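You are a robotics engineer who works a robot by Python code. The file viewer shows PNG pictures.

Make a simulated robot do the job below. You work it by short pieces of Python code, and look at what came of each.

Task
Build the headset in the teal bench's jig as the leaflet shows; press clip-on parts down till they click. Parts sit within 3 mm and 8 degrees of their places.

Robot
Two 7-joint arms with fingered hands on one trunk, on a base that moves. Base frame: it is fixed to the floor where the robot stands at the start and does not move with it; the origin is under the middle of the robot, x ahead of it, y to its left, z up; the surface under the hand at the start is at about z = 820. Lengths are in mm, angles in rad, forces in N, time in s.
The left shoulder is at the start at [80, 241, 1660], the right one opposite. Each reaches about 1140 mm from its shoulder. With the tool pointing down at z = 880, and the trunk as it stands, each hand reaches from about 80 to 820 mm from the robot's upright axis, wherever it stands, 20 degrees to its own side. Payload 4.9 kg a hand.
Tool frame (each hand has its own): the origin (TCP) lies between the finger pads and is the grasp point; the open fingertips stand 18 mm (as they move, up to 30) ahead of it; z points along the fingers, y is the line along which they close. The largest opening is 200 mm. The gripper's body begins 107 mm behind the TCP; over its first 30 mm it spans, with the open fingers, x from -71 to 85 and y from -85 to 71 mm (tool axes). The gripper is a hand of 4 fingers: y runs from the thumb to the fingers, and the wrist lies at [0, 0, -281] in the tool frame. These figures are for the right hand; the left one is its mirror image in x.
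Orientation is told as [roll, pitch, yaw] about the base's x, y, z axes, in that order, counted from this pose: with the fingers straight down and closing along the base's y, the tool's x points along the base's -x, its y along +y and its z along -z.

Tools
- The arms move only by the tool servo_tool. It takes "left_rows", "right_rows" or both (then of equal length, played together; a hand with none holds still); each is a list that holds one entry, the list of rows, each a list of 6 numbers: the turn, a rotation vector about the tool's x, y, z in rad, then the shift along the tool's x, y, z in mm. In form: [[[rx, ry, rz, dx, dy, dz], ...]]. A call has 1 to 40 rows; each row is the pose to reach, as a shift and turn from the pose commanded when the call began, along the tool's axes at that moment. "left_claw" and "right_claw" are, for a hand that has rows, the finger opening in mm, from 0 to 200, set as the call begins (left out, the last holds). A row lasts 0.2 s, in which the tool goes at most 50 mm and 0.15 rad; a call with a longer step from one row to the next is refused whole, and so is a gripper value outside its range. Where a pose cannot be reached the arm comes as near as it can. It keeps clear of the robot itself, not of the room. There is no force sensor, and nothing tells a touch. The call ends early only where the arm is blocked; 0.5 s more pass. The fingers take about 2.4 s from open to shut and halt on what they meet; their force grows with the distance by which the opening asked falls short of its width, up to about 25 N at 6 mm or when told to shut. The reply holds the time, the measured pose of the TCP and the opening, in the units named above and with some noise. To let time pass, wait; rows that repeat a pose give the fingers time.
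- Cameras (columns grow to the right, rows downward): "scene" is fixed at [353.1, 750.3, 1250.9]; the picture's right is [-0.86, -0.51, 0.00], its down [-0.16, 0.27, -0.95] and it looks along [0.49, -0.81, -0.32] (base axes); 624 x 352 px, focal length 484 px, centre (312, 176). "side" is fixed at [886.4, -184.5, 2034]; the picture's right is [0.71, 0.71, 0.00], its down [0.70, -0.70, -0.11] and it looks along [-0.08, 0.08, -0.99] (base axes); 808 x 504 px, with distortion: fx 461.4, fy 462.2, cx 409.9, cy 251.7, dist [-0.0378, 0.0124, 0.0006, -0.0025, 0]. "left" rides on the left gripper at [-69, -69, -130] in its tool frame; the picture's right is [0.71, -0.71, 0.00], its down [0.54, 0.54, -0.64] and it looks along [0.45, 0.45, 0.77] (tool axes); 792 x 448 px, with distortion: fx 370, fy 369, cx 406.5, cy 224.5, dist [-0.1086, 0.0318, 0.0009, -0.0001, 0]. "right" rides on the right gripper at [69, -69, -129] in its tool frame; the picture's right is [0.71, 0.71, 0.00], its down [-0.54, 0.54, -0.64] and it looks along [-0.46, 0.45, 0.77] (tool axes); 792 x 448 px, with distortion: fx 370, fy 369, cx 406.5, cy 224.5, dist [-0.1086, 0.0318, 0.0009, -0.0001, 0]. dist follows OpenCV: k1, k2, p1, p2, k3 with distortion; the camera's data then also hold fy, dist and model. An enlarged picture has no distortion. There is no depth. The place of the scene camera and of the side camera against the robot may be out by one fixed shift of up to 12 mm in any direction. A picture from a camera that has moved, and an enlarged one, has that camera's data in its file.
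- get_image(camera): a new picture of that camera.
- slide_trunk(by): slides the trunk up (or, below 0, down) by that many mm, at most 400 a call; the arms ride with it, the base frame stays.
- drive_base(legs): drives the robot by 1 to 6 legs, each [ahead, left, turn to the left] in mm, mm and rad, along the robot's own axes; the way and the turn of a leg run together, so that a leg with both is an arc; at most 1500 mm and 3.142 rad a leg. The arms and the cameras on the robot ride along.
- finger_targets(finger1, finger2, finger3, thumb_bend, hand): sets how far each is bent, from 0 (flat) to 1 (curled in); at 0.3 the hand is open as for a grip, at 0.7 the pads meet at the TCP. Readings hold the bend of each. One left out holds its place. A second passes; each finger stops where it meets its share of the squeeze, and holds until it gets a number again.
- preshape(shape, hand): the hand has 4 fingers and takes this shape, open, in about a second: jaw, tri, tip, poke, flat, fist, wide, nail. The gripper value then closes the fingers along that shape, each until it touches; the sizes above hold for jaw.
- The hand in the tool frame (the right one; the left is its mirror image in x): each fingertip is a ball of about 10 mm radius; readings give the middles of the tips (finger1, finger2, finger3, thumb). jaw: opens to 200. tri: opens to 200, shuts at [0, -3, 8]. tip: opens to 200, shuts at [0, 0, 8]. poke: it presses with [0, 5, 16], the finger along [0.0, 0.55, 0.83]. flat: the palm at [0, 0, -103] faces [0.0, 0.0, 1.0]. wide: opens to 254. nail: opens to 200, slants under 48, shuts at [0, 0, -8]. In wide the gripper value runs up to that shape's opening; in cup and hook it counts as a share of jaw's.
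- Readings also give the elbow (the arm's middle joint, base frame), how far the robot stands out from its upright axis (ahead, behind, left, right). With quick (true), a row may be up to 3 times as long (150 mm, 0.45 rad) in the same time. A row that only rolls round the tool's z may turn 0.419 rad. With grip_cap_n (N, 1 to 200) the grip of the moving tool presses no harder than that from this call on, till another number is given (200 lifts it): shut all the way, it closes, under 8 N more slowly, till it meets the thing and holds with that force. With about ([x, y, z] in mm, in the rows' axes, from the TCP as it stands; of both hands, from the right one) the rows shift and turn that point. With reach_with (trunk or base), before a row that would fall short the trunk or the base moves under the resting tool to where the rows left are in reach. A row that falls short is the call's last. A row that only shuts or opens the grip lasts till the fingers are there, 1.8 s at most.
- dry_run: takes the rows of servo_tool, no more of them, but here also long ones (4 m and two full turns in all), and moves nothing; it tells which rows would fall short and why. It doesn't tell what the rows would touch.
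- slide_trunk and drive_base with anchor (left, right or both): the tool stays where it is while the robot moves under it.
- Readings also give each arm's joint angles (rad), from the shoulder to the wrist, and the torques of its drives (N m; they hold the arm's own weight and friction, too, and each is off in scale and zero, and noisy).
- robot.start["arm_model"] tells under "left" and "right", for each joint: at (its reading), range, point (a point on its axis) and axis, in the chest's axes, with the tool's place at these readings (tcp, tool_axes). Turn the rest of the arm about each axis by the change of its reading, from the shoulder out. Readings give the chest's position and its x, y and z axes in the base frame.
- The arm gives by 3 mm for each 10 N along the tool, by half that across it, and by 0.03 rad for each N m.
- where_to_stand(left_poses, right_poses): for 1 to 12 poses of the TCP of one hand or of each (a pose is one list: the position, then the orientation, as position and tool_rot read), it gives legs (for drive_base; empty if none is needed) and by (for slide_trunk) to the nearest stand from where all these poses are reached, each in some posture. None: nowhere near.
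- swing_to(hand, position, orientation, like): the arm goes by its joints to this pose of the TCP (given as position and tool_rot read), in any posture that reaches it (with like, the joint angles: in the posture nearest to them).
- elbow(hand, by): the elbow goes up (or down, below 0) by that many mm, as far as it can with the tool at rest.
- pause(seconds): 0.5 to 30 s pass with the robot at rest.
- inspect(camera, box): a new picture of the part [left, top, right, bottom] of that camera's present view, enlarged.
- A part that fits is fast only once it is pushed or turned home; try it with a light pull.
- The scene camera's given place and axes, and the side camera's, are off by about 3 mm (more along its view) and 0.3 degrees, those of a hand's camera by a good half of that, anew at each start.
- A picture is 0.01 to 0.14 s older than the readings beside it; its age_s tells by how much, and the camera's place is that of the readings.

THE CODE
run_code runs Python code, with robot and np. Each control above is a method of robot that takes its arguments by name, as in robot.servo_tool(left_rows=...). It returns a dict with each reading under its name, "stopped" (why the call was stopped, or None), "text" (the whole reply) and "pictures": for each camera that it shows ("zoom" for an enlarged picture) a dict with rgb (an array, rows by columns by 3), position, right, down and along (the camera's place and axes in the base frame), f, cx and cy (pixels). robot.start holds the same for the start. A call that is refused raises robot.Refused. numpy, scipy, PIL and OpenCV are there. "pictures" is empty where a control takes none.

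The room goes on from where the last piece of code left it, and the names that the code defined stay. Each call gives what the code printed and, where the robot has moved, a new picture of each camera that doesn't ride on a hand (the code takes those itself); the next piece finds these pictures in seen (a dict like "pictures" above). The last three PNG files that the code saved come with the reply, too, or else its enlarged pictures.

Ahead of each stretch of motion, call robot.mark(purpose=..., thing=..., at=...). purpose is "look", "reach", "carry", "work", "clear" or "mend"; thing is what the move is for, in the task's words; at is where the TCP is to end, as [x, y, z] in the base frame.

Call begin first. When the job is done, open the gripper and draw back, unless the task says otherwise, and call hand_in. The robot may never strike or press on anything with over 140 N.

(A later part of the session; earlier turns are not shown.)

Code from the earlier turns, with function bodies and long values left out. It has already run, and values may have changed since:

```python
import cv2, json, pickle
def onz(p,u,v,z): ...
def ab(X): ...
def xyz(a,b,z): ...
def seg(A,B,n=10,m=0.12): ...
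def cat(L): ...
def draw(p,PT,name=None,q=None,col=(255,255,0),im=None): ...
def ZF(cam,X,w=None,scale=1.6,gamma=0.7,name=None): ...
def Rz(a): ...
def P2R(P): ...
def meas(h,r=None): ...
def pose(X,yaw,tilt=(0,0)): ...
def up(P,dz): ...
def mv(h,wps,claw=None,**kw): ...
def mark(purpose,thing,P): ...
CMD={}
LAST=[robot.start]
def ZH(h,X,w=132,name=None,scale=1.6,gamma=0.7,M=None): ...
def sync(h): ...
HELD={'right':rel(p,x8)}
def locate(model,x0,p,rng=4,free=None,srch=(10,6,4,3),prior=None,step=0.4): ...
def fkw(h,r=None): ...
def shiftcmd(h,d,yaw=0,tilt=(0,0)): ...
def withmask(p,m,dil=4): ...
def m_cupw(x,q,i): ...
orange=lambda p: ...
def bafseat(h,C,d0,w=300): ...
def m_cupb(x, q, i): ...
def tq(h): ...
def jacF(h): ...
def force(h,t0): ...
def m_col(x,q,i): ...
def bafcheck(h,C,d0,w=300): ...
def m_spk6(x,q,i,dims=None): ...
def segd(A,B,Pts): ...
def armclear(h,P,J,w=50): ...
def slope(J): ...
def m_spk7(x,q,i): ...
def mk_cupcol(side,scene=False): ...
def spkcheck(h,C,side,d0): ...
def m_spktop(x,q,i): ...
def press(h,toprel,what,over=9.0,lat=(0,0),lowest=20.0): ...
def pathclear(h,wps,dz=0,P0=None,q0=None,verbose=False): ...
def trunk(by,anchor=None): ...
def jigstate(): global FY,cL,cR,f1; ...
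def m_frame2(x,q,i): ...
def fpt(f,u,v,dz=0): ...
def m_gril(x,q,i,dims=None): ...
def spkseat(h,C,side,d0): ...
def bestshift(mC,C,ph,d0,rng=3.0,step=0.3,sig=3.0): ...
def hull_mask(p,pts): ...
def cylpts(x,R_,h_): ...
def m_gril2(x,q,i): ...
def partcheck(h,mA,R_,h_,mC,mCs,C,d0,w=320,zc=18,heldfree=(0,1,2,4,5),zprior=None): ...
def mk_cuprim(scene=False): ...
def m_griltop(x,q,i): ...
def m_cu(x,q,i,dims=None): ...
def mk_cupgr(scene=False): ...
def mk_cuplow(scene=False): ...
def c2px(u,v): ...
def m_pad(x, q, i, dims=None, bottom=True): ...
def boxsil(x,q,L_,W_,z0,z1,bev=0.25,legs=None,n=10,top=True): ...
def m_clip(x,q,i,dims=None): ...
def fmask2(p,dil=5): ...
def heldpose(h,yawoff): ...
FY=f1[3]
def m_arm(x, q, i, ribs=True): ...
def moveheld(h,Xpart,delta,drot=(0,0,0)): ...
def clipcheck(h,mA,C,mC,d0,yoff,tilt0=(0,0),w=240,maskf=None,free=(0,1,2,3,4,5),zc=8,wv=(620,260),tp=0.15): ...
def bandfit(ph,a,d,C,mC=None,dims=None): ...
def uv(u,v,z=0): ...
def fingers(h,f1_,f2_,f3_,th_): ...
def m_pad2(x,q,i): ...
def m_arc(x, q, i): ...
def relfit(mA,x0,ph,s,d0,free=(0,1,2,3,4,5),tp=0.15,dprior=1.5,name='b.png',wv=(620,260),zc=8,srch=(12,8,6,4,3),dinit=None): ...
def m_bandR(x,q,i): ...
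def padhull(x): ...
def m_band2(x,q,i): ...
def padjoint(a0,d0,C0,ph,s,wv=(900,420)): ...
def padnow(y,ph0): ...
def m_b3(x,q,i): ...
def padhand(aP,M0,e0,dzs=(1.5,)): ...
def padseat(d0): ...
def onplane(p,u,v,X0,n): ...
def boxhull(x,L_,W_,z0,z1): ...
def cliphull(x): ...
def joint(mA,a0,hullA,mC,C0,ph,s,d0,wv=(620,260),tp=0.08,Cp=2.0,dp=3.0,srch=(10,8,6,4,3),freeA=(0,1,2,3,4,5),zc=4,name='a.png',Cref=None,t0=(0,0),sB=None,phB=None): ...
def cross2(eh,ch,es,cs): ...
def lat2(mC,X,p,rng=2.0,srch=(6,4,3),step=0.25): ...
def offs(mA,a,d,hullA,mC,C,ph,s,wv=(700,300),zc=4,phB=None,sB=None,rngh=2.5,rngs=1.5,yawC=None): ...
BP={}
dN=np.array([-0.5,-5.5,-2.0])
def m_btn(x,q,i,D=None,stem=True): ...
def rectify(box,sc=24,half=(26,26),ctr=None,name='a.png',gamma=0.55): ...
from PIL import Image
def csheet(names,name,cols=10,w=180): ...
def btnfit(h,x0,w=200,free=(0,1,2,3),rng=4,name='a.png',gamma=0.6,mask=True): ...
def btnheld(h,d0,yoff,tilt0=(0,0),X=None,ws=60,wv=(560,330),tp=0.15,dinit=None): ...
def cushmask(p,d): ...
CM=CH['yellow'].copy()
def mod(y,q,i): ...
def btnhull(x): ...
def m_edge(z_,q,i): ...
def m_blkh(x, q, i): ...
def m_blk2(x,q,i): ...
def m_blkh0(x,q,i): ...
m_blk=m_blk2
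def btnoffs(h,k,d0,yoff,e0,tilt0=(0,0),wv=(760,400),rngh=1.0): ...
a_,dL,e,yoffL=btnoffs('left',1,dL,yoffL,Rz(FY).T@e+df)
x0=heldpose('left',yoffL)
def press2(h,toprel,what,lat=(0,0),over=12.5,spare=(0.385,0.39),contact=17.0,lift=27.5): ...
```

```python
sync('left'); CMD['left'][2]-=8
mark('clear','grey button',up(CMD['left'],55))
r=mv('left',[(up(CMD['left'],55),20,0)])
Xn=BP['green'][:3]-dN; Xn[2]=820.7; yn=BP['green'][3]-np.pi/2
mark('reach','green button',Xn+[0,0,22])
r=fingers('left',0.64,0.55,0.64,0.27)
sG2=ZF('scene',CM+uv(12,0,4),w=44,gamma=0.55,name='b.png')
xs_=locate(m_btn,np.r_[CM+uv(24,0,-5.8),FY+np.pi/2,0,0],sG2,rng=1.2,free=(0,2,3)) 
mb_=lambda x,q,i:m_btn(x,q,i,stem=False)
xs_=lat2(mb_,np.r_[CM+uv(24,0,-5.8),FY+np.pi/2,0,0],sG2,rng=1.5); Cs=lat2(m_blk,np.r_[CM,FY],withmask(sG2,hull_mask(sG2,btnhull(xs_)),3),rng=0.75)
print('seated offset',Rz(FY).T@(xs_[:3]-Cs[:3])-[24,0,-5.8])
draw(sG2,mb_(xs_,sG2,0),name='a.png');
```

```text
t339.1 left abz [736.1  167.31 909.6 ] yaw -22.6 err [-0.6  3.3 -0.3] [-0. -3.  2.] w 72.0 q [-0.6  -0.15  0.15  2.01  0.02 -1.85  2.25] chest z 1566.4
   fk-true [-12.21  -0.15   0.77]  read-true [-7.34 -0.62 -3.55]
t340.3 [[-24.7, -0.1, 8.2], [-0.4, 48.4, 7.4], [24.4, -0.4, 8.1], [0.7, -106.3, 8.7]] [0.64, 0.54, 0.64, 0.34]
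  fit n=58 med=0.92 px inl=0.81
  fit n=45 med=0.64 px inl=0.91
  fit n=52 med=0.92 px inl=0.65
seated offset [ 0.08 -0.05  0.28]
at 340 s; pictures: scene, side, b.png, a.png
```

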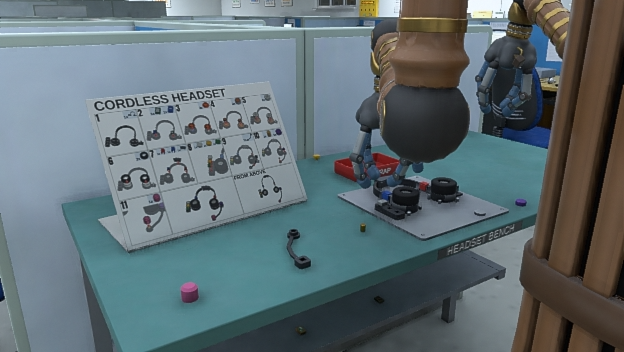

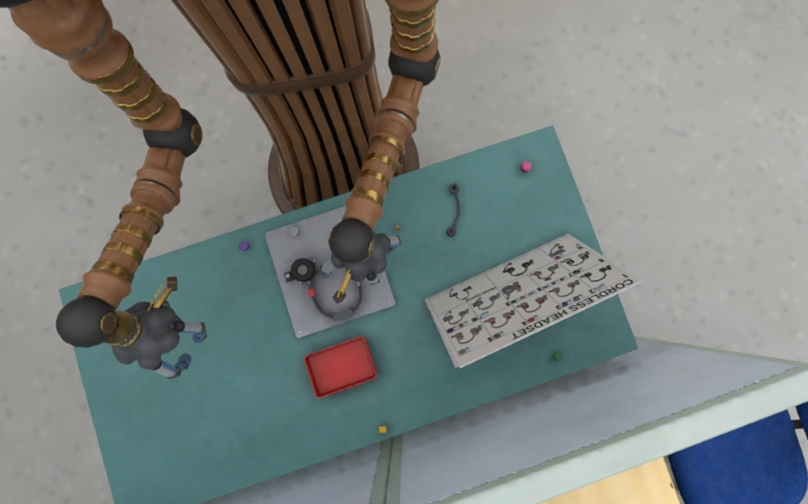

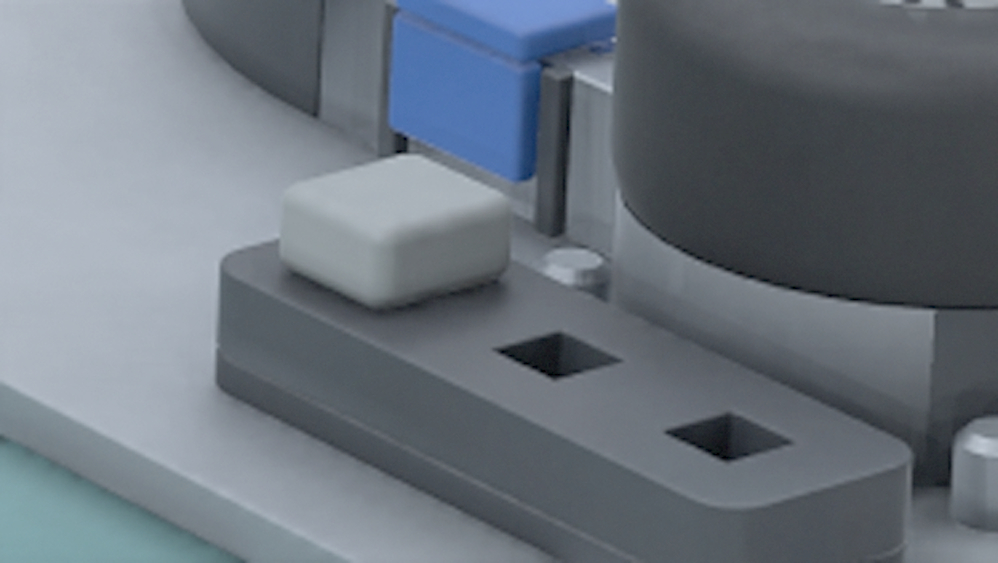

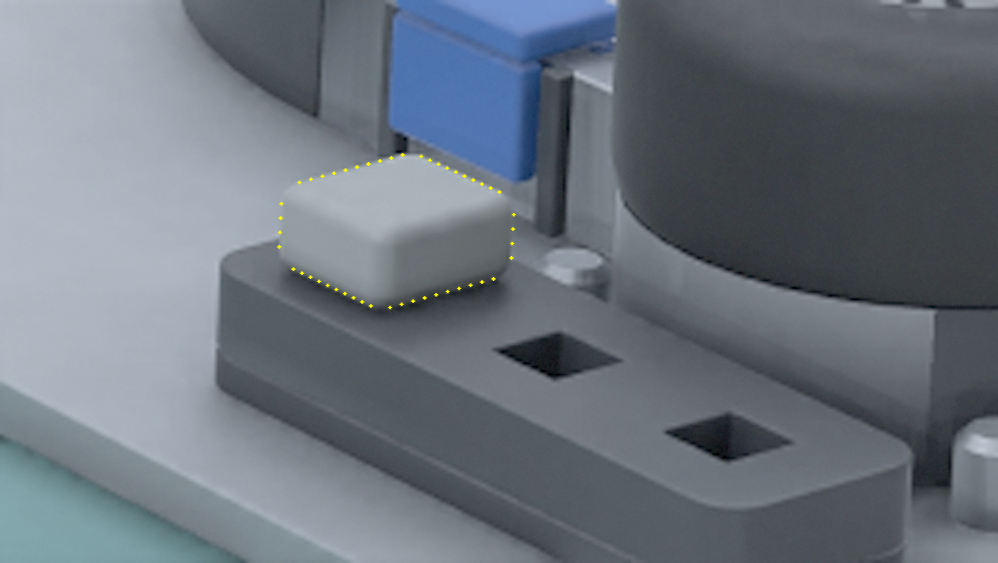

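```python
SEATED=[1]; OPEN=[-1,0]
sync('left')
HN=pose(Xn+[0,0,50],yn)
wL=[(pose(xyz(930,118,910),np.radians(-62)),45,60),(pose(xyz(1118,135,895),np.radians(-99)),40,55),(pose(xyz(1120,330,885),yn),40,40),(up(HN,12),35,20),(HN,12,0)]
q=pathclear('left',wL,verbose=True); print(ab(HN[:3]),np.degrees(yn))
```

```text
[748. 164. 909.] [-0.59 -0.12  0.16  1.96  0.02 -1.85  2.19] {'fore': 281, 'wrist': 272, 'neck': 217, 'hand': 111, 'cam': 213, 'wall_hand': 399, 'wall_cam': 378, '-err': -0.0}
[779. 157. 909.] [-0.58 -0.05  0.19  1.89  0.01 -1.84  2.04] {'fore': 260, 'wrist': 251, 'neck': 197, 'hand': 94, 'cam': 212, 'wall_hand': 368, 'wall_cam': 355, '-err': -0.0}
[816. 147. 909.] [-0.56  0.03  0.2   1.8  -0.01 -1.84  1.87] {'fore': 235, 'wrist': 226, 'neck': 174, 'hand': 77, 'cam': 215, 'wall_hand': 331, 'wall_cam': 328, '-err': -0.0}
[853. 138. 910.] [-0.53  0.12  0.2   1.71 -0.02 -1.82  1.7 ] {'fore': 213, 'wrist': 204, 'neck': 156, 'hand': 65, 'cam': 219, 'wall_hand': 294, 'wall_cam': 303, '-err': -0.0}
[890. 129. 910.] [-0.49  0.2   0.2   1.6  -0.04 -1.8   1.54] {'fore': 193, 'wrist': 184, 'neck': 141, 'hand': 61, 'cam': 225, 'wall_hand': 257, 'wall_cam': 277, '-err': -0.0}
[927. 123. 909.] [-0.45  0.28  0.19  1.5  -0.05 -1.77  1.38] {'fore': 177, 'wrist': 168, 'neck': 128, 'hand': 61, 'cam': 229, 'wall_hand': 220, 'wall_cam': 253, '-err': -0.0}
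[962. 122. 907.] [-0.4   0.35  0.17  1.38 -0.06 -1.73  1.23] {'fore': 161, 'wrist': 153, 'neck': 117, 'hand': 63, 'cam': 228, 'wall_hand': 185, 'wall_cam': 230, '-err': -0.0}
[997. 124. 905.] [-0.35  0.43  0.15  1.27 -0.06 -1.69  1.09] {'fore': 146, 'wrist': 141, 'neck': 109, 'hand': 64, 'cam': 225, 'wall_hand': 150, 'wall_cam': 207, '-err': -0.0}
[1031.  127.  902.] [-0.31  0.51  0.13  1.13 -0.06 -1.64  0.95] {'fore': 133, 'wrist': 134, 'neck': 106, 'hand': 65, 'cam': 221, 'wall_hand': 116, 'wall_cam': 184, '-err': -0.0}
[1065.  130.  899.] [-0.26  0.6   0.11  0.98 -0.06 -1.57  0.81] {'fore': 122, 'wrist': 133, 'neck': 108, 'hand': 72, 'cam': 218, 'wall_hand': 82, 'wall_cam': 161, '-err': -0.0}
[1099.  142.  896.] [-0.21  0.69  0.09  0.8  -0.06 -1.5   0.67] {'fore': 109, 'wrist': 132, 'neck': 108, 'hand': 78, 'cam': 207, 'wall_hand': 48, 'wall_cam': 139, '-err': -0.0}
[1117.  176.  893.] [-0.15  0.72  0.08  0.74 -0.05 -1.46  0.55] {'fore': 86, 'wrist': 115, 'neck': 91, 'hand': 65, 'cam': 176, 'wall_hand': 30, 'wall_cam': 126, '-err': -0.0}
[1119.  215.  891.] [-0.1   0.69  0.08  0.79 -0.05 -1.48  0.48] {'fore': 64, 'wrist': 93, 'neck': 65, 'hand': 44, 'cam': 140, 'wall_hand': 28, 'wall_cam': 126, '-err': -0.0}
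[1119.  255.  889.] [-0.05  0.66  0.09  0.83 -0.05 -1.5   0.42] {'fore': 50, 'wrist': 78, 'neck': 48, 'hand': 31, 'cam': 105, 'wall_hand': 28, 'wall_cam': 127, '-err': -0.0}
[1120.  294.  887.] [-0.    0.65  0.09  0.86 -0.06 -1.51  0.35] {'fore': 46, 'wrist': 75, 'neck': 46, 'hand': 31, 'cam': 75, 'wall_hand': 27, 'wall_cam': 127, '-err': -0.0}
[1120.  332.  885.] [ 0.05  0.64  0.1   0.87 -0.06 -1.51  0.29] {'fore': 45, 'wrist': 77, 'neck': 50, 'hand': 35, 'cam': 54, 'wall_hand': 27, 'wall_cam': 127, '-err': -0.0}
[1121.  368.  885.] [ 0.1   0.64  0.1   0.87 -0.06 -1.51  0.24] {'fore': 44, 'wrist': 80, 'neck': 54, 'hand': 39, 'cam': 50, 'wall_hand': 26, 'wall_cam': 126, '-err': -0.0}
[1122.  402.  884.] [ 0.14  0.64  0.11  0.86 -0.06 -1.5   0.19] {'fore': 44, 'wrist': 83, 'neck': 58, 'hand': 43, 'cam': 54, 'wall_hand': 25, 'wall_cam': 125, '-err': -0.0}
[1123.  437.  884.] [ 0.19  0.65  0.11  0.84 -0.07 -1.49  0.14] {'fore': 45, 'wrist': 87, 'neck': 63, 'hand': 47, 'cam': 58, 'wall_hand': 24, 'wall_cam': 124, '-err': -0.0}
[1124.  471.  883.] [ 0.24  0.67  0.11  0.81 -0.07 -1.48  0.09] {'fore': 46, 'wrist': 90, 'neck': 67, 'hand': 51, 'cam': 61, 'wall_hand': 23, 'wall_cam': 123, '-err': -0.0}
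[1126.  506.  883.] [ 0.29  0.7   0.12  0.77 -0.07 -1.46  0.04] {'fore': 48, 'wrist': 93, 'neck': 71, 'hand': 55, 'cam': 65, 'wall_hand': 21, 'wall_cam': 122, '-err': -0.0}
[1127.  538.  881.] [ 0.34  0.73  0.12  0.7  -0.08 -1.43 -0.  ] {'fore': 50, 'wrist': 96, 'neck': 75, 'hand': 59, 'cam': 70, 'wall_hand': 20, 'wall_cam': 121, '-err': -0.0}
[1127.  546.  871.] [ 0.35  0.75  0.12  0.63 -0.08 -1.38 -0.01] {'fore': 45, 'wrist': 92, 'neck': 76, 'hand': 65, 'cam': 76, 'wall_hand': 20, 'wall_cam': 121, '-err': -0.0}
23 rows {'fore': 44, 'wrist': 75, 'neck': 46, 'hand': 31, 'cam': 50, 'wall_hand': 20, 'wall_cam': 121, '-err': -0.0} q [ 0.35  0.75  0.12  0.63 -0.08 -1.38 -0.01]
[1126.87  546.16  870.7 ] -102.02623124745682
at 340 s; pictures: none, as the robot has not moved
```

```python
r=mv('left',wL)
print(r['left_fingertips'],r['left_elbow'],r['stopped'])
xn,ph=btnfit('left',np.r_[Xn,BP['green'][3],0,0],rng=6)
pw=ZH('left',Xn+xyz(-40,0,0),w=700,gamma=0.6,name='b.png')
```

```text
t346.0 left abz [1130.08  543.27  871.1 ] yaw -102.0 err [ 1.6  -4.01  0.4 ] [-5.  2.  1.] w 108.9 q [ 0.32  0.72  0.2   0.72 -0.12 -1.42 -0.04] chest z 1565.6
   fk-true [-9.12 -0.84 -0.49]  read-true [-4.17 -3.42 -3.65]
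[[-24.7, -0.1, 8.2], [0.9, 47.6, 7.7], [24.4, -0.4, 8.1], [-0.1, -121.1, 4.7]] [853.2, 65.6, 1251.6] None
  fit n=48 med=0.36 px inl=1.00
rel [ 6.25  0.2  53.52] yaw rel -89.6 x [1255.19   -8.78  817.55] tilt [0. 0.]
at 346 s; pictures: scene, side, a.png, b.png
```

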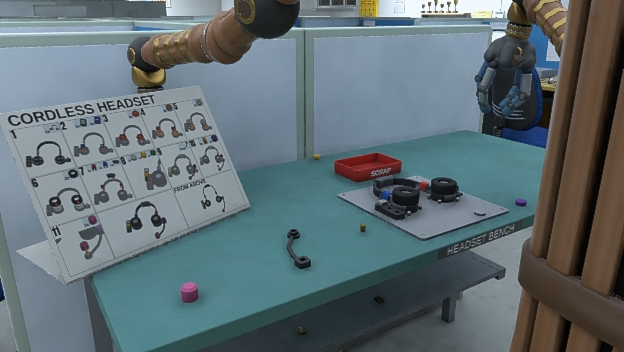

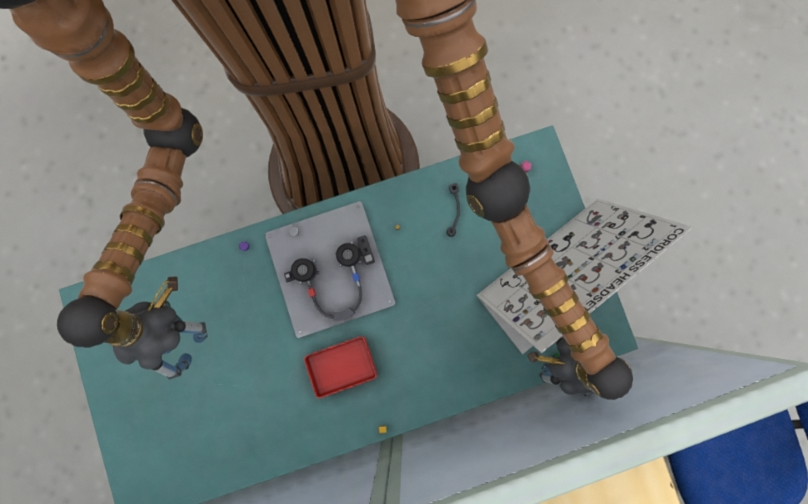

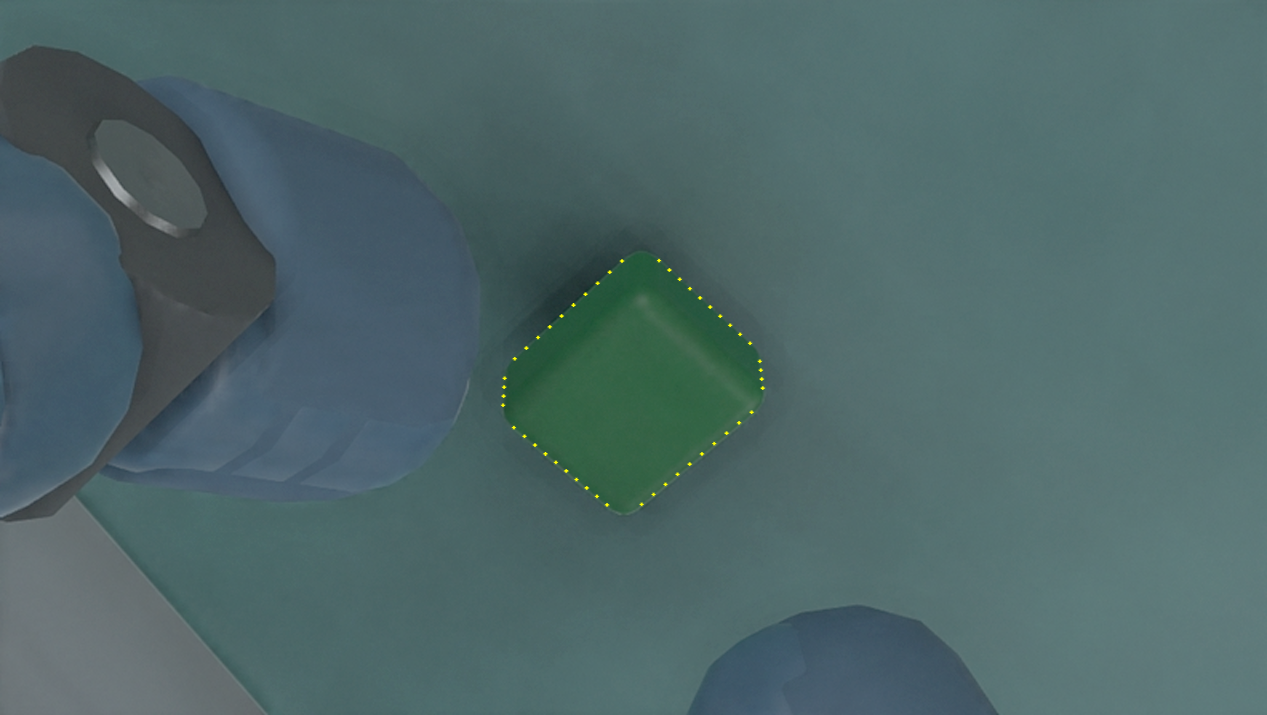

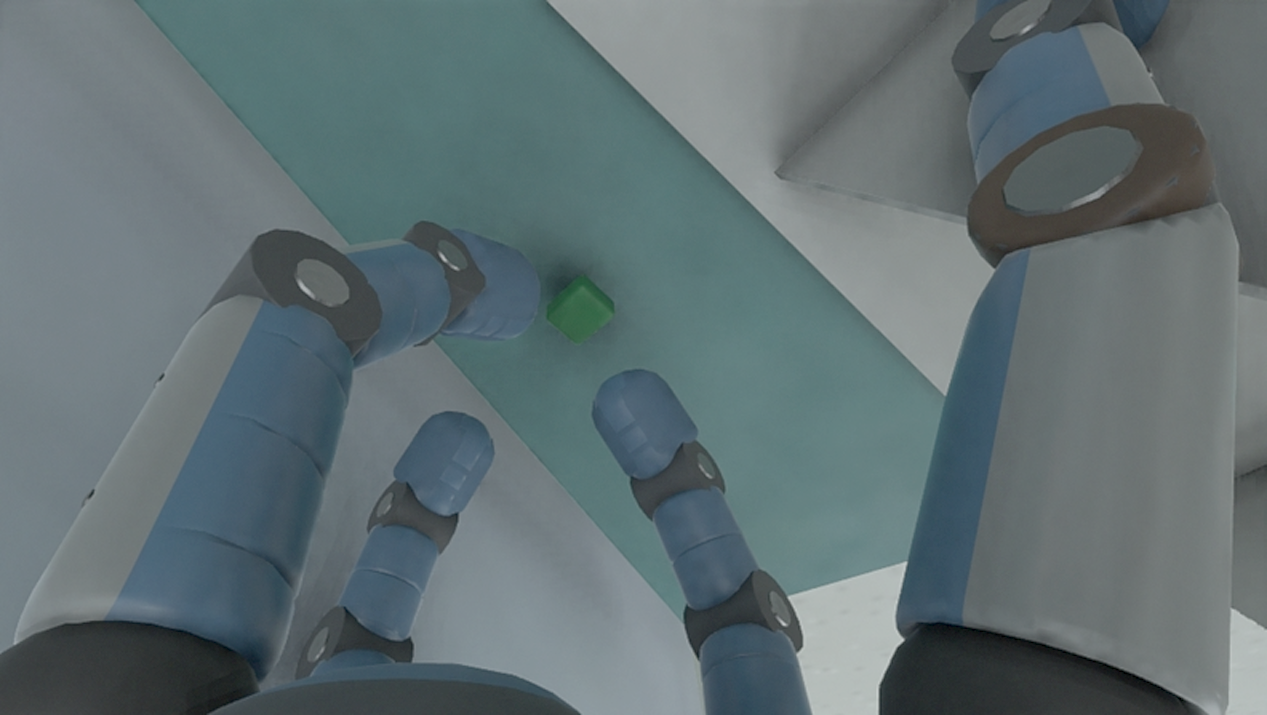

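```python
z1=ZF('side',xyz(930,600,900),w=330,gamma=0.7,name='a.png')
z2=ZF('scene',xyz(900,600,900),w=300,gamma=0.7,name='b.png')
r_=robot.get_image(camera='left'); pl=r_['pictures']['left']; Image.fromarray(cv2.resize((255*(pl['rgb']/255.)**0.6).astype(np.uint8),None,fx=1.6,fy=1.6)).save('c.png')
print(LAST[0]['left_joint torques'],LAST[0]['left_bend'])
```

```text
[-0.53, 37.41, 2.47, 9.34, -0.03, 0.41, -0.36] [0.64, 0.55, 0.64, 0.3]
at 346 s; pictures: a.png, b.png, c.png
```

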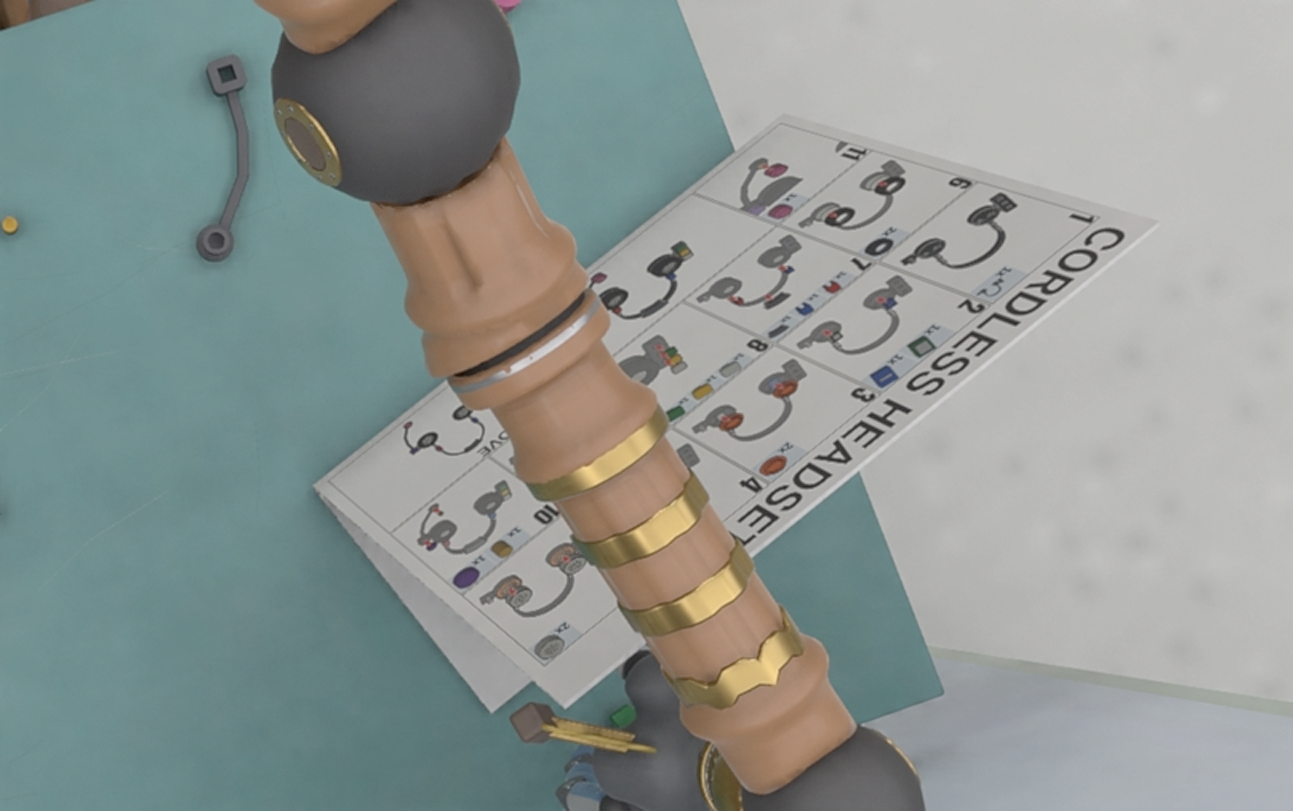

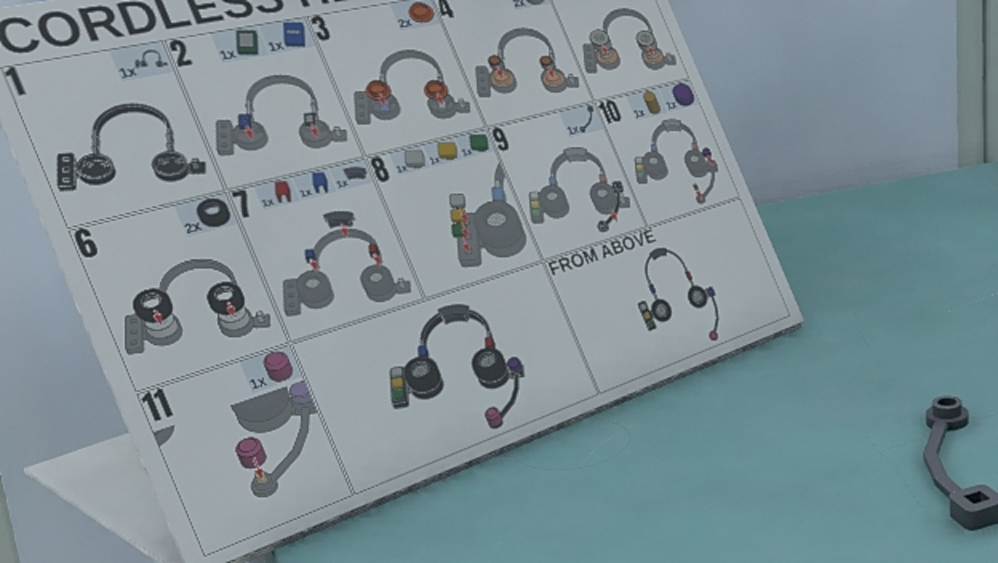

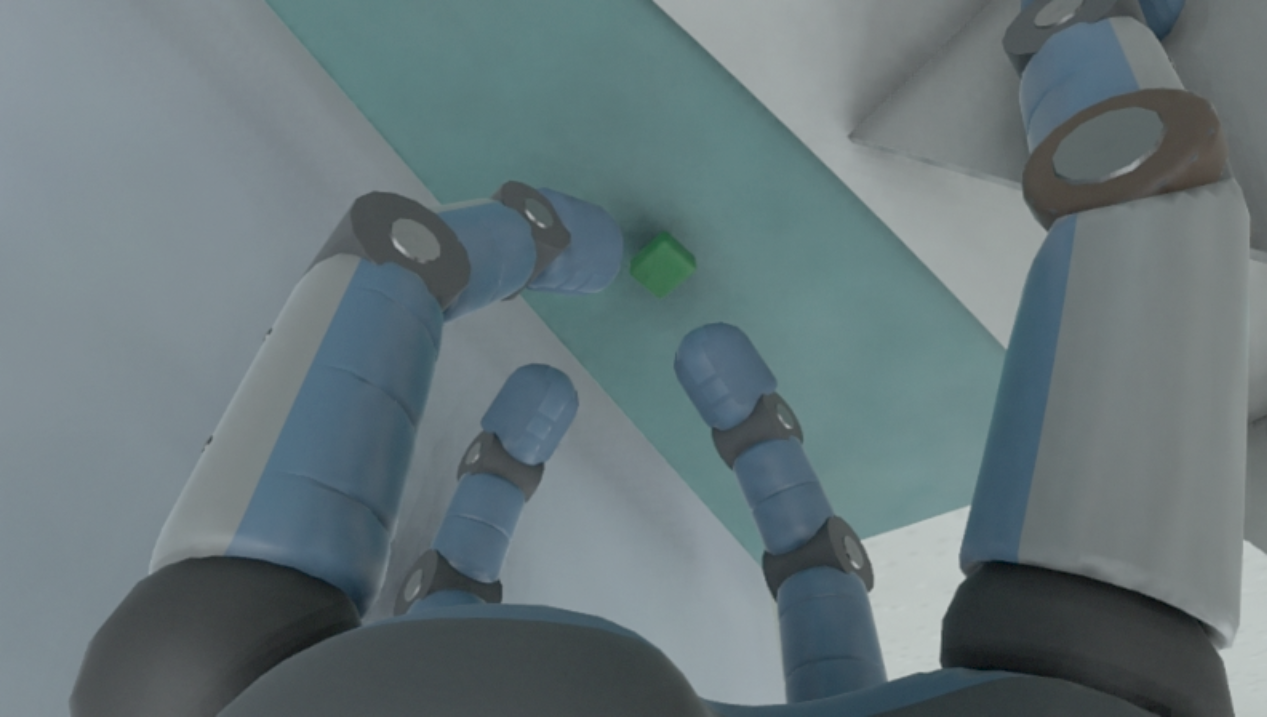

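```python
def sA(u,v,z): return ab(onz(z1,u,v,z))
cur=dict(br=sA(314,487,824),bl=sA(781,113,824),tr=sA(568,707,1094),tl=sA(1160,222,1094),fr=sA(493,712,824))
for k,v in cur.items(): print(k,v)
print('table left edge',sA(680,10,820),sA(735,148,820),sA(862,478,820),sA(943,693,820))
pw=ZH('left',Xn+xyz(-40,0,0),w=700,gamma=0.6)
def hA(u,v,z): return ab(onz(pw,u,v,z)+dN*[1,1,0])
print('gusset corner',hA(777,174,826),'base line',hA(950,5,826),'foot edge',hA(548,0,826),hA(945,398,826))
M=meas('left'); Rm=P2R(M); print('thumb',ab(M[:3]+Rm@np.array(LAST[0]['left_fingertips'][3])+dN),'cam',ab(pw['position']+dN))
g0=onz(pw,777,174,826); g1=onz(pw,950,5,826); gd=(g1-g0)/np.linalg.norm(g1-g0); gn=np.cross(gd,[0,0,1])
for uv_ in ((968,217),(1240,283),(1267,290)): print('slope',ab(onplane(pw,*uv_,g0,gn)+dN*[1,1,0]))
print('orig',dict(br=(883,267),bl=(843,680),tr=(1029.5,279),tl=(993,690)))
```

```text
br [916.98 397.79 824.  ]
bl [776.87 791.41 824.  ]
tr [1057.23  446.33 1094.  ]
tl [ 919.39  835.51 1094.  ]
fr [1096.5   461.21  824.  ]
table left edge [685.27 752.75 820.  ] [789.47 754.03 820.  ] [1030.54  754.08  820.  ] [1182.09  753.    820.  ]
gusset corner [1061.    534.85  826.  ] base line [1012.25  517.1   826.  ] foot edge [1095.08  466.71  826.  ] [1033.83  645.79  826.  ]
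thumb [1014.78  507.97  864.52] cam [1081.63  454.24  998.32]
slope [1042.08  527.96  894.75]
slope [1031.26  524.02  936.07]
slope [1030.61  523.79  938.72]
orig {'br': (883, 267), 'bl': (843, 680), 'tr': (1029.5, 279), 'tl': (993, 690)}
at 346 s; pictures: 830_zoom.png
```

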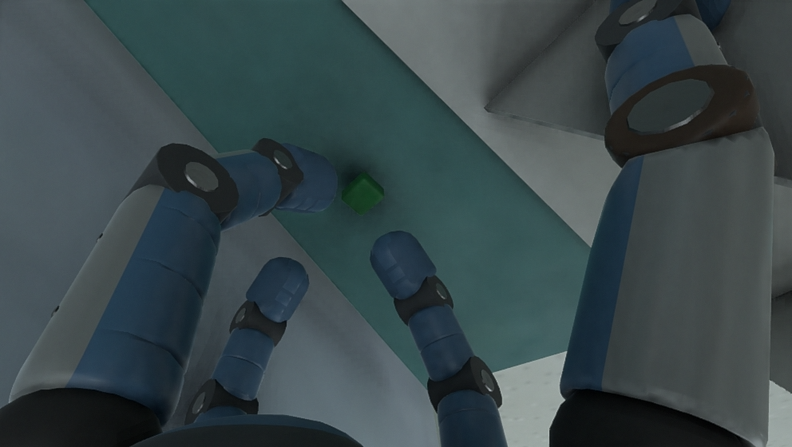

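```python
mark('mend','leaflet',xyz(1118,411,871))
r=fingers('left',0.64,0.55,0.64,0.60)
if r['left_fingertips'][3][1]<-48: r=fingers('left',0.64,0.55,0.64,0.60)
pw=ZH('left',Xn+xyz(-40,0,0),w=700,gamma=0.6,name='b.png')
```

```text
t347.3 [[-24.7, -0.1, 8.2], [0.9, 47.6, 7.7], [24.4, -0.4, 8.1], [-0.1, -41.5, 12.0]] [0.64, 0.55, 0.64, 0.6]
at 347 s; pictures: scene, side, b.png
```

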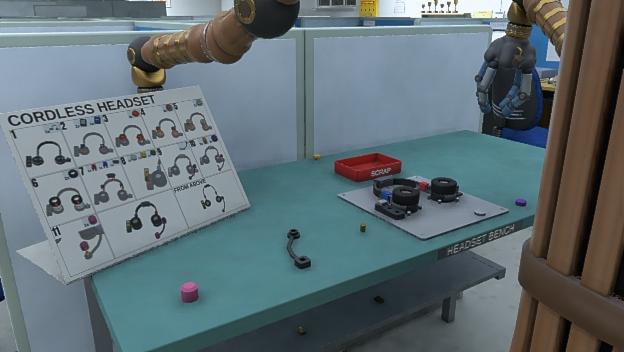

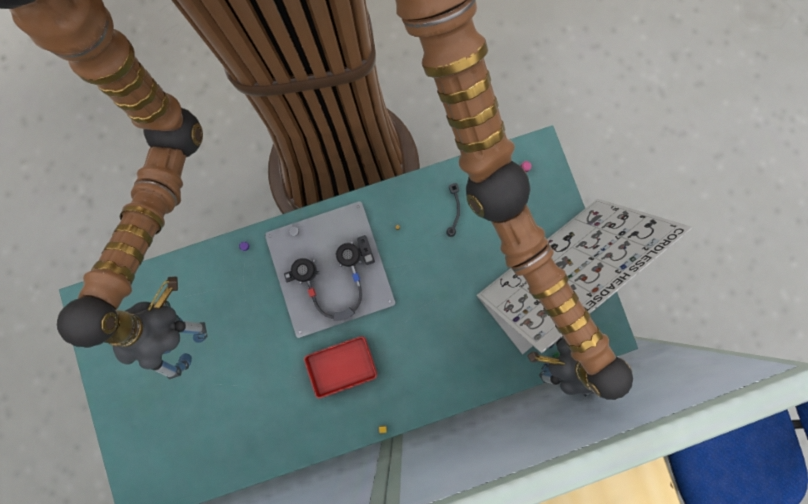

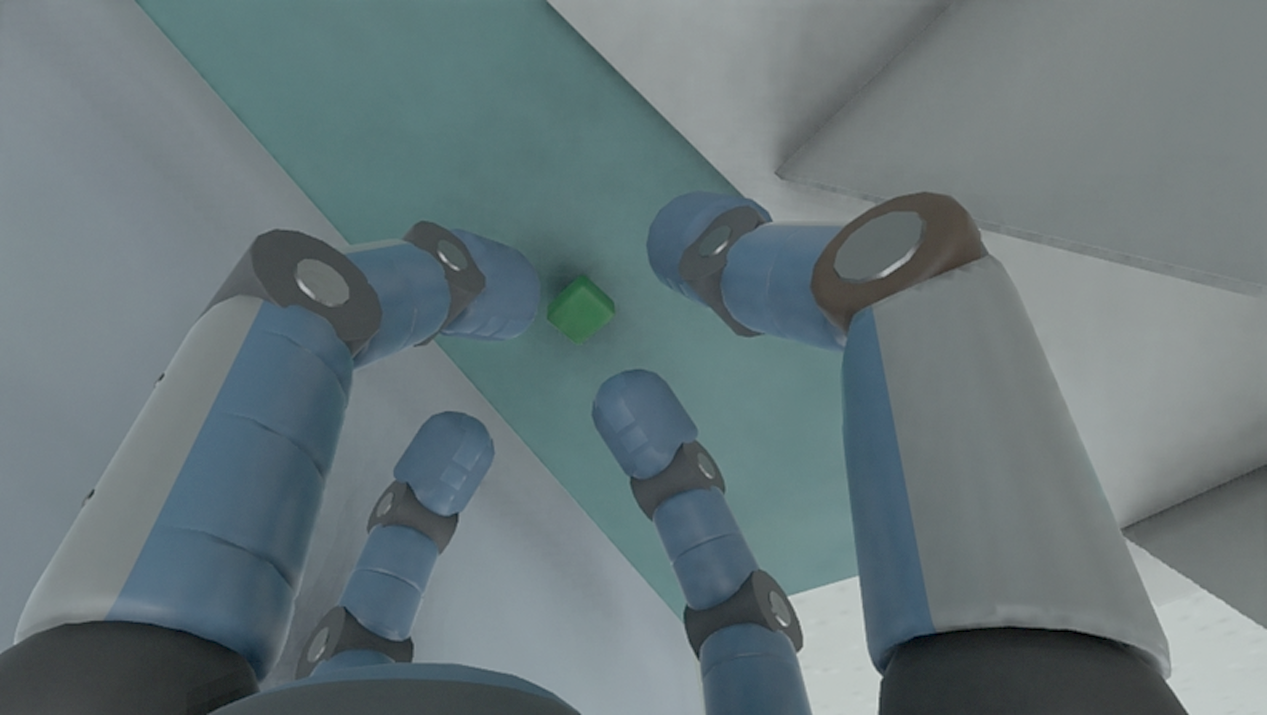

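```python
print('2nd gusset corner',ab(onz(pw,1123,530,826)+dN*[1,1,0]))
r=mv('left',[(shiftcmd('left',xyz(-7,38,3)),20,0)])
for k in range(4):
    r=fingers('left',0.64,0.55,0.64,0.27)
    if r['left_fingertips'][3][1]<-100: break
pw=ZH('left',meas('left')[:3]+xyz(-50,-10,-50),w=700,gamma=0.6,name='b.png')
```

```text
2nd gusset corner [977.98 767.66 826.  ]
t348.4 left abz [1122.63  580.87  871.8 ] yaw -102.0 err [ 1.01 -4.17 -1.9 ] [-6. -1.  1.] w 28.2 q [ 0.37  0.72  0.2   0.71 -0.12 -1.42 -0.09] chest z 1565.6
   fk-true [-9.91 -2.65 -2.6 ]  read-true [-4.63 -3.83 -5.95]
t349.7 [[-24.7, -0.1, 8.2], [0.9, 47.6, 7.7], [24.4, -0.4, 8.1], [-0.4, -99.2, 8.3]] [0.64, 0.55, 0.64, 0.41]
t351.0 [[-24.7, -0.1, 8.2], [0.9, 47.6, 7.7], [24.4, -0.4, 8.1], [0.1, -121.6, 3.9]] [0.64, 0.55, 0.64, 0.31]
at 351 s; pictures: scene, side, b.png
```

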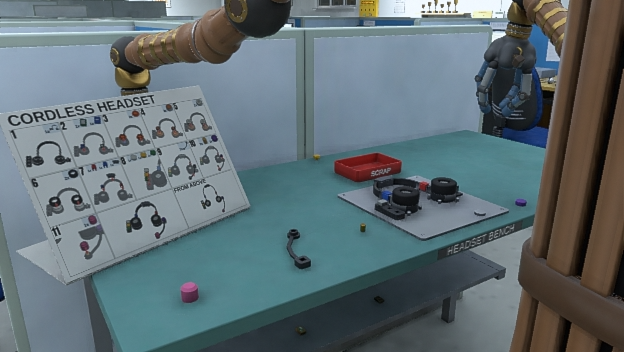

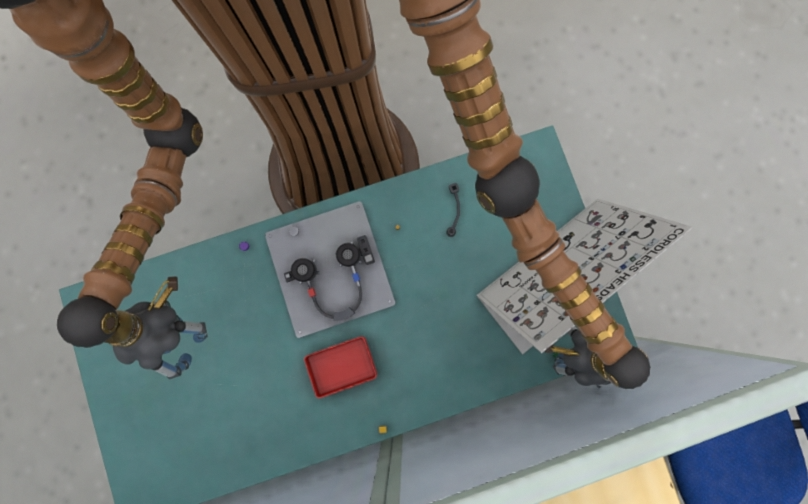

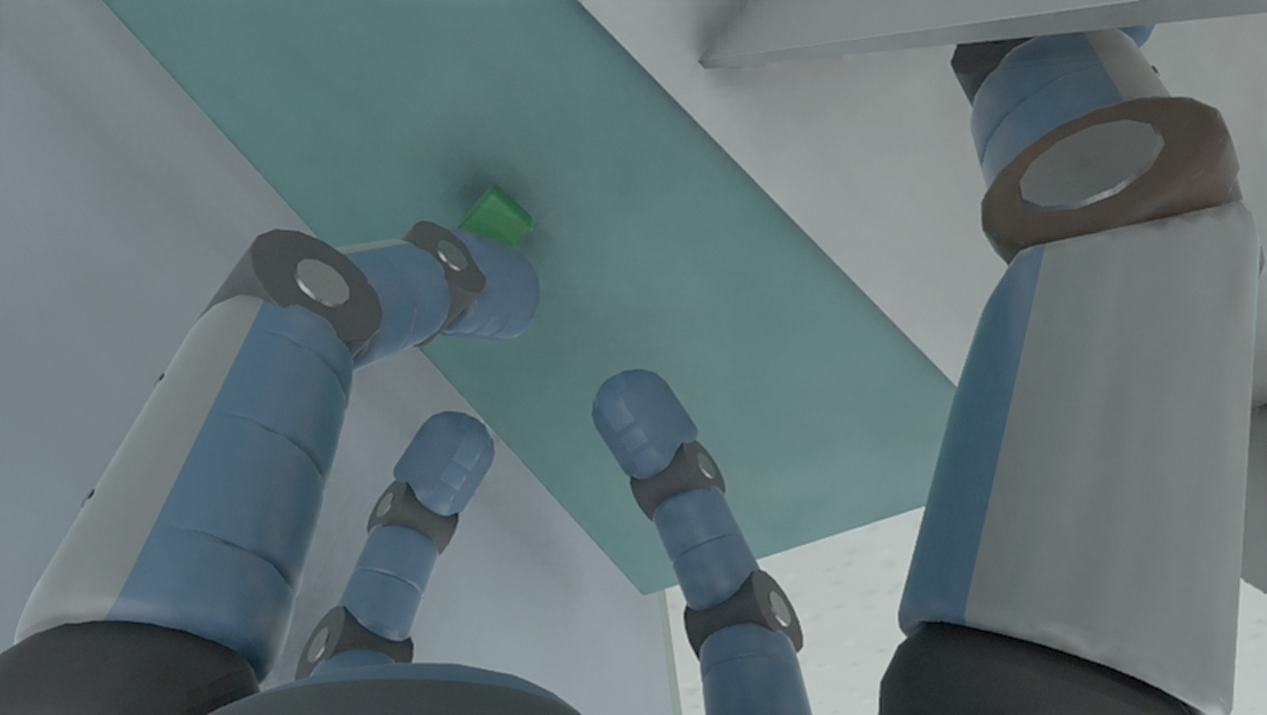

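```python
def leafpose(name='a.png'):
    z=ZF('scene',xyz(920,490,940),w=330,gamma=0.7); z1=ZF('side',xyz(930,520,900),w=330,gamma=0.7)
    O={k:np.array(v,float) for k,v in dict(br=(883,267,824),bl=(843,680,824),tl=(993,690,1094),tr=(1029.5,279,1094)).items()}
    PT=cat([seg(xyz(*O[a]),xyz(*O[b]),40) for a,b in (('br','bl'),('bl','tl'),('tl','tr'),('tr','br'))])
    draw(z1,PT,name=name); draw(z,PT,name='b.png'); return z1,z
r=mv('left',[(shiftcmd('left',xyz(-2,-125,0)),16,0)])
z1,z2=leafpose(); print(r['left_fingertips'])
```

```text
t353.7 left abz [1119.33  458.16  873.9 ] yaw -102.0 err [ 0.87 -1.54  0.2 ] [-7. -0. -0.] w 109.3 q [ 0.19  0.62  0.19  0.89 -0.1  -1.5   0.08] chest z 1565.6
   fk-true [-10.02   0.78  -1.45]  read-true [-5.92 -1.53 -3.85]
[[-24.7, -0.1, 8.2], [0.9, 47.6, 7.7], [24.4, -0.4, 8.1], [0.3, -121.8, 3.8]]
at 354 s; pictures: scene, side, a.png, b.png
```

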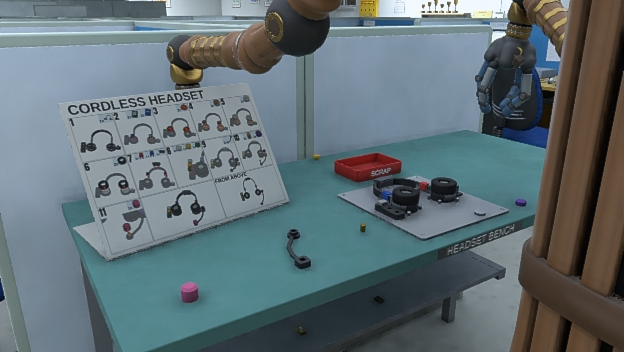

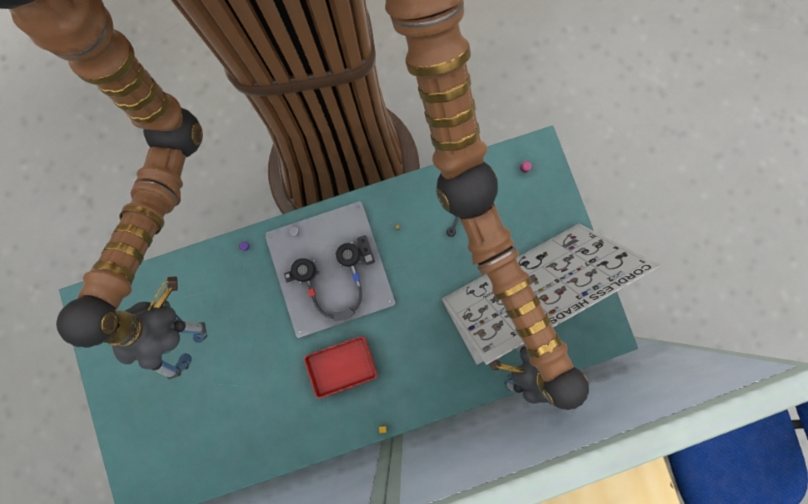

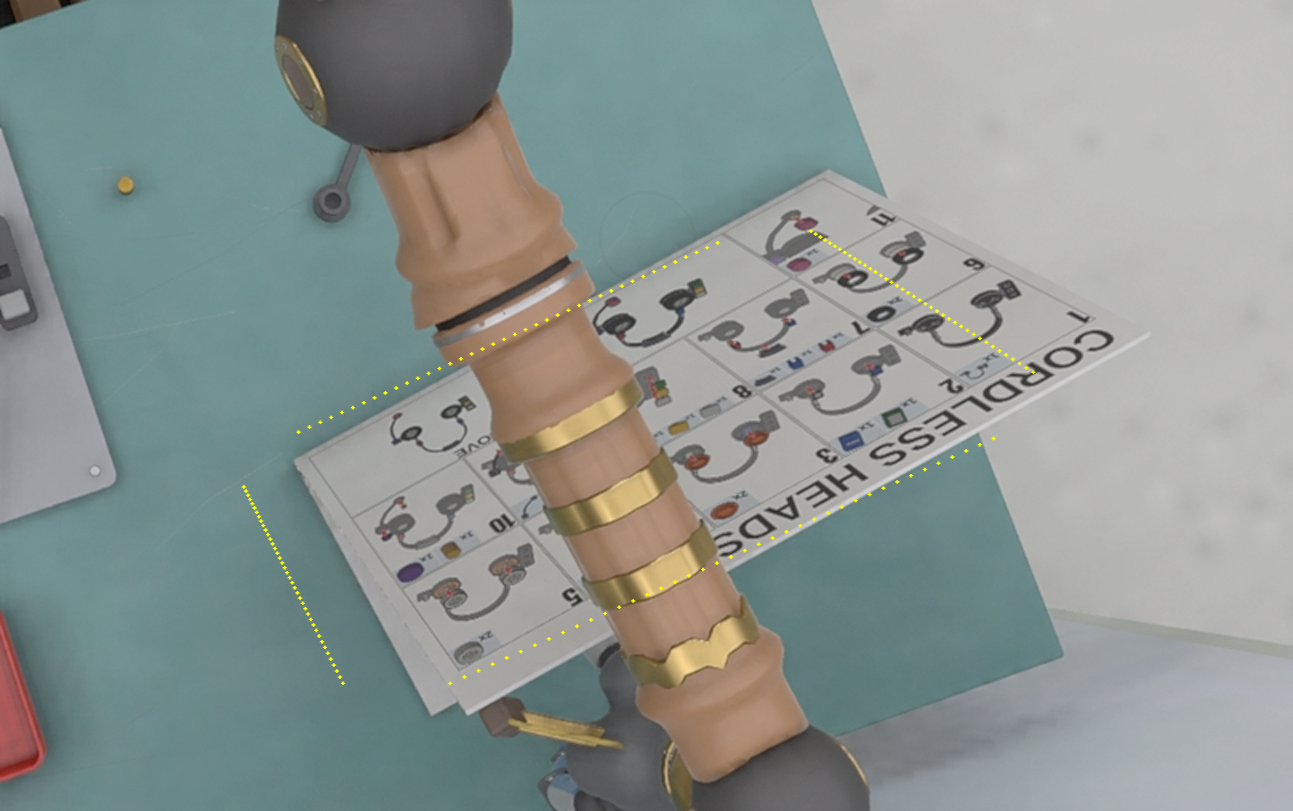

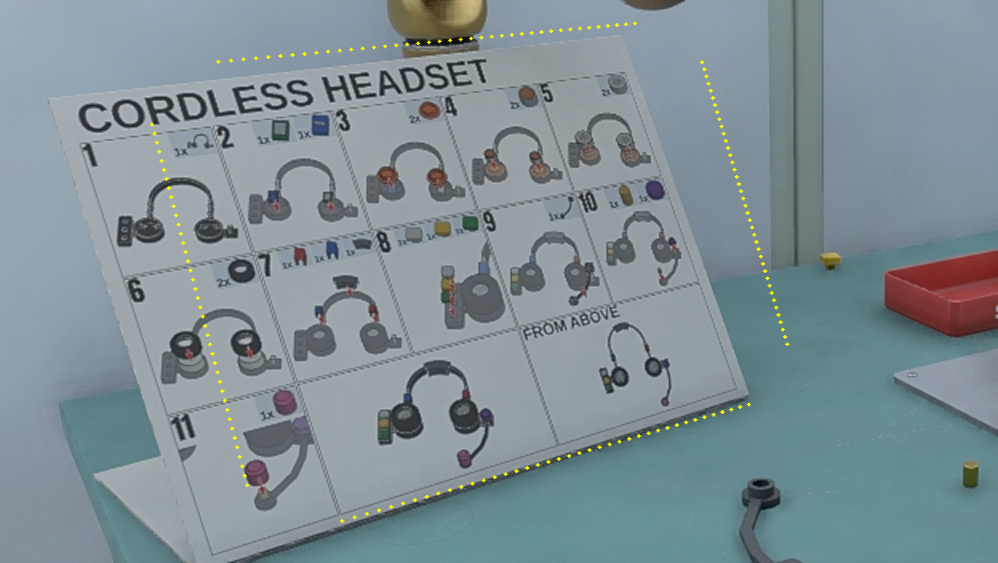

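```python
def sA(u,v,z): return ab(onz(z1,u,v,z))
br,bl=sA(294,459,824),sA(827,170,824); print(br,bl,np.degrees(np.arctan2(*(bl-br)[:2])))
db=br[1]-267; da=br[0]-883
r=mv('left',[(shiftcmd('left',xyz(-np.clip(da-3,-5,8),-db,0)),14,0)])
z1,z2=leafpose()
```

```text
[894.32 307.69 824.  ] [824.5 719.3 824. ] -9.627012563337999
t355.0 left abz [1110.77  417.54  872.5 ] yaw -102.2 err [ 0.4  -1.22 -1.2 ] [-3. -1. -3.] w 109.3 q [ 0.13  0.58  0.18  0.96 -0.09 -1.53  0.13] chest z 1566.1
   fk-true [-12.49  -0.47  -1.29]  read-true [-6.49 -1.45 -5.25]
at 355 s; pictures: scene, side, a.png, b.png
```

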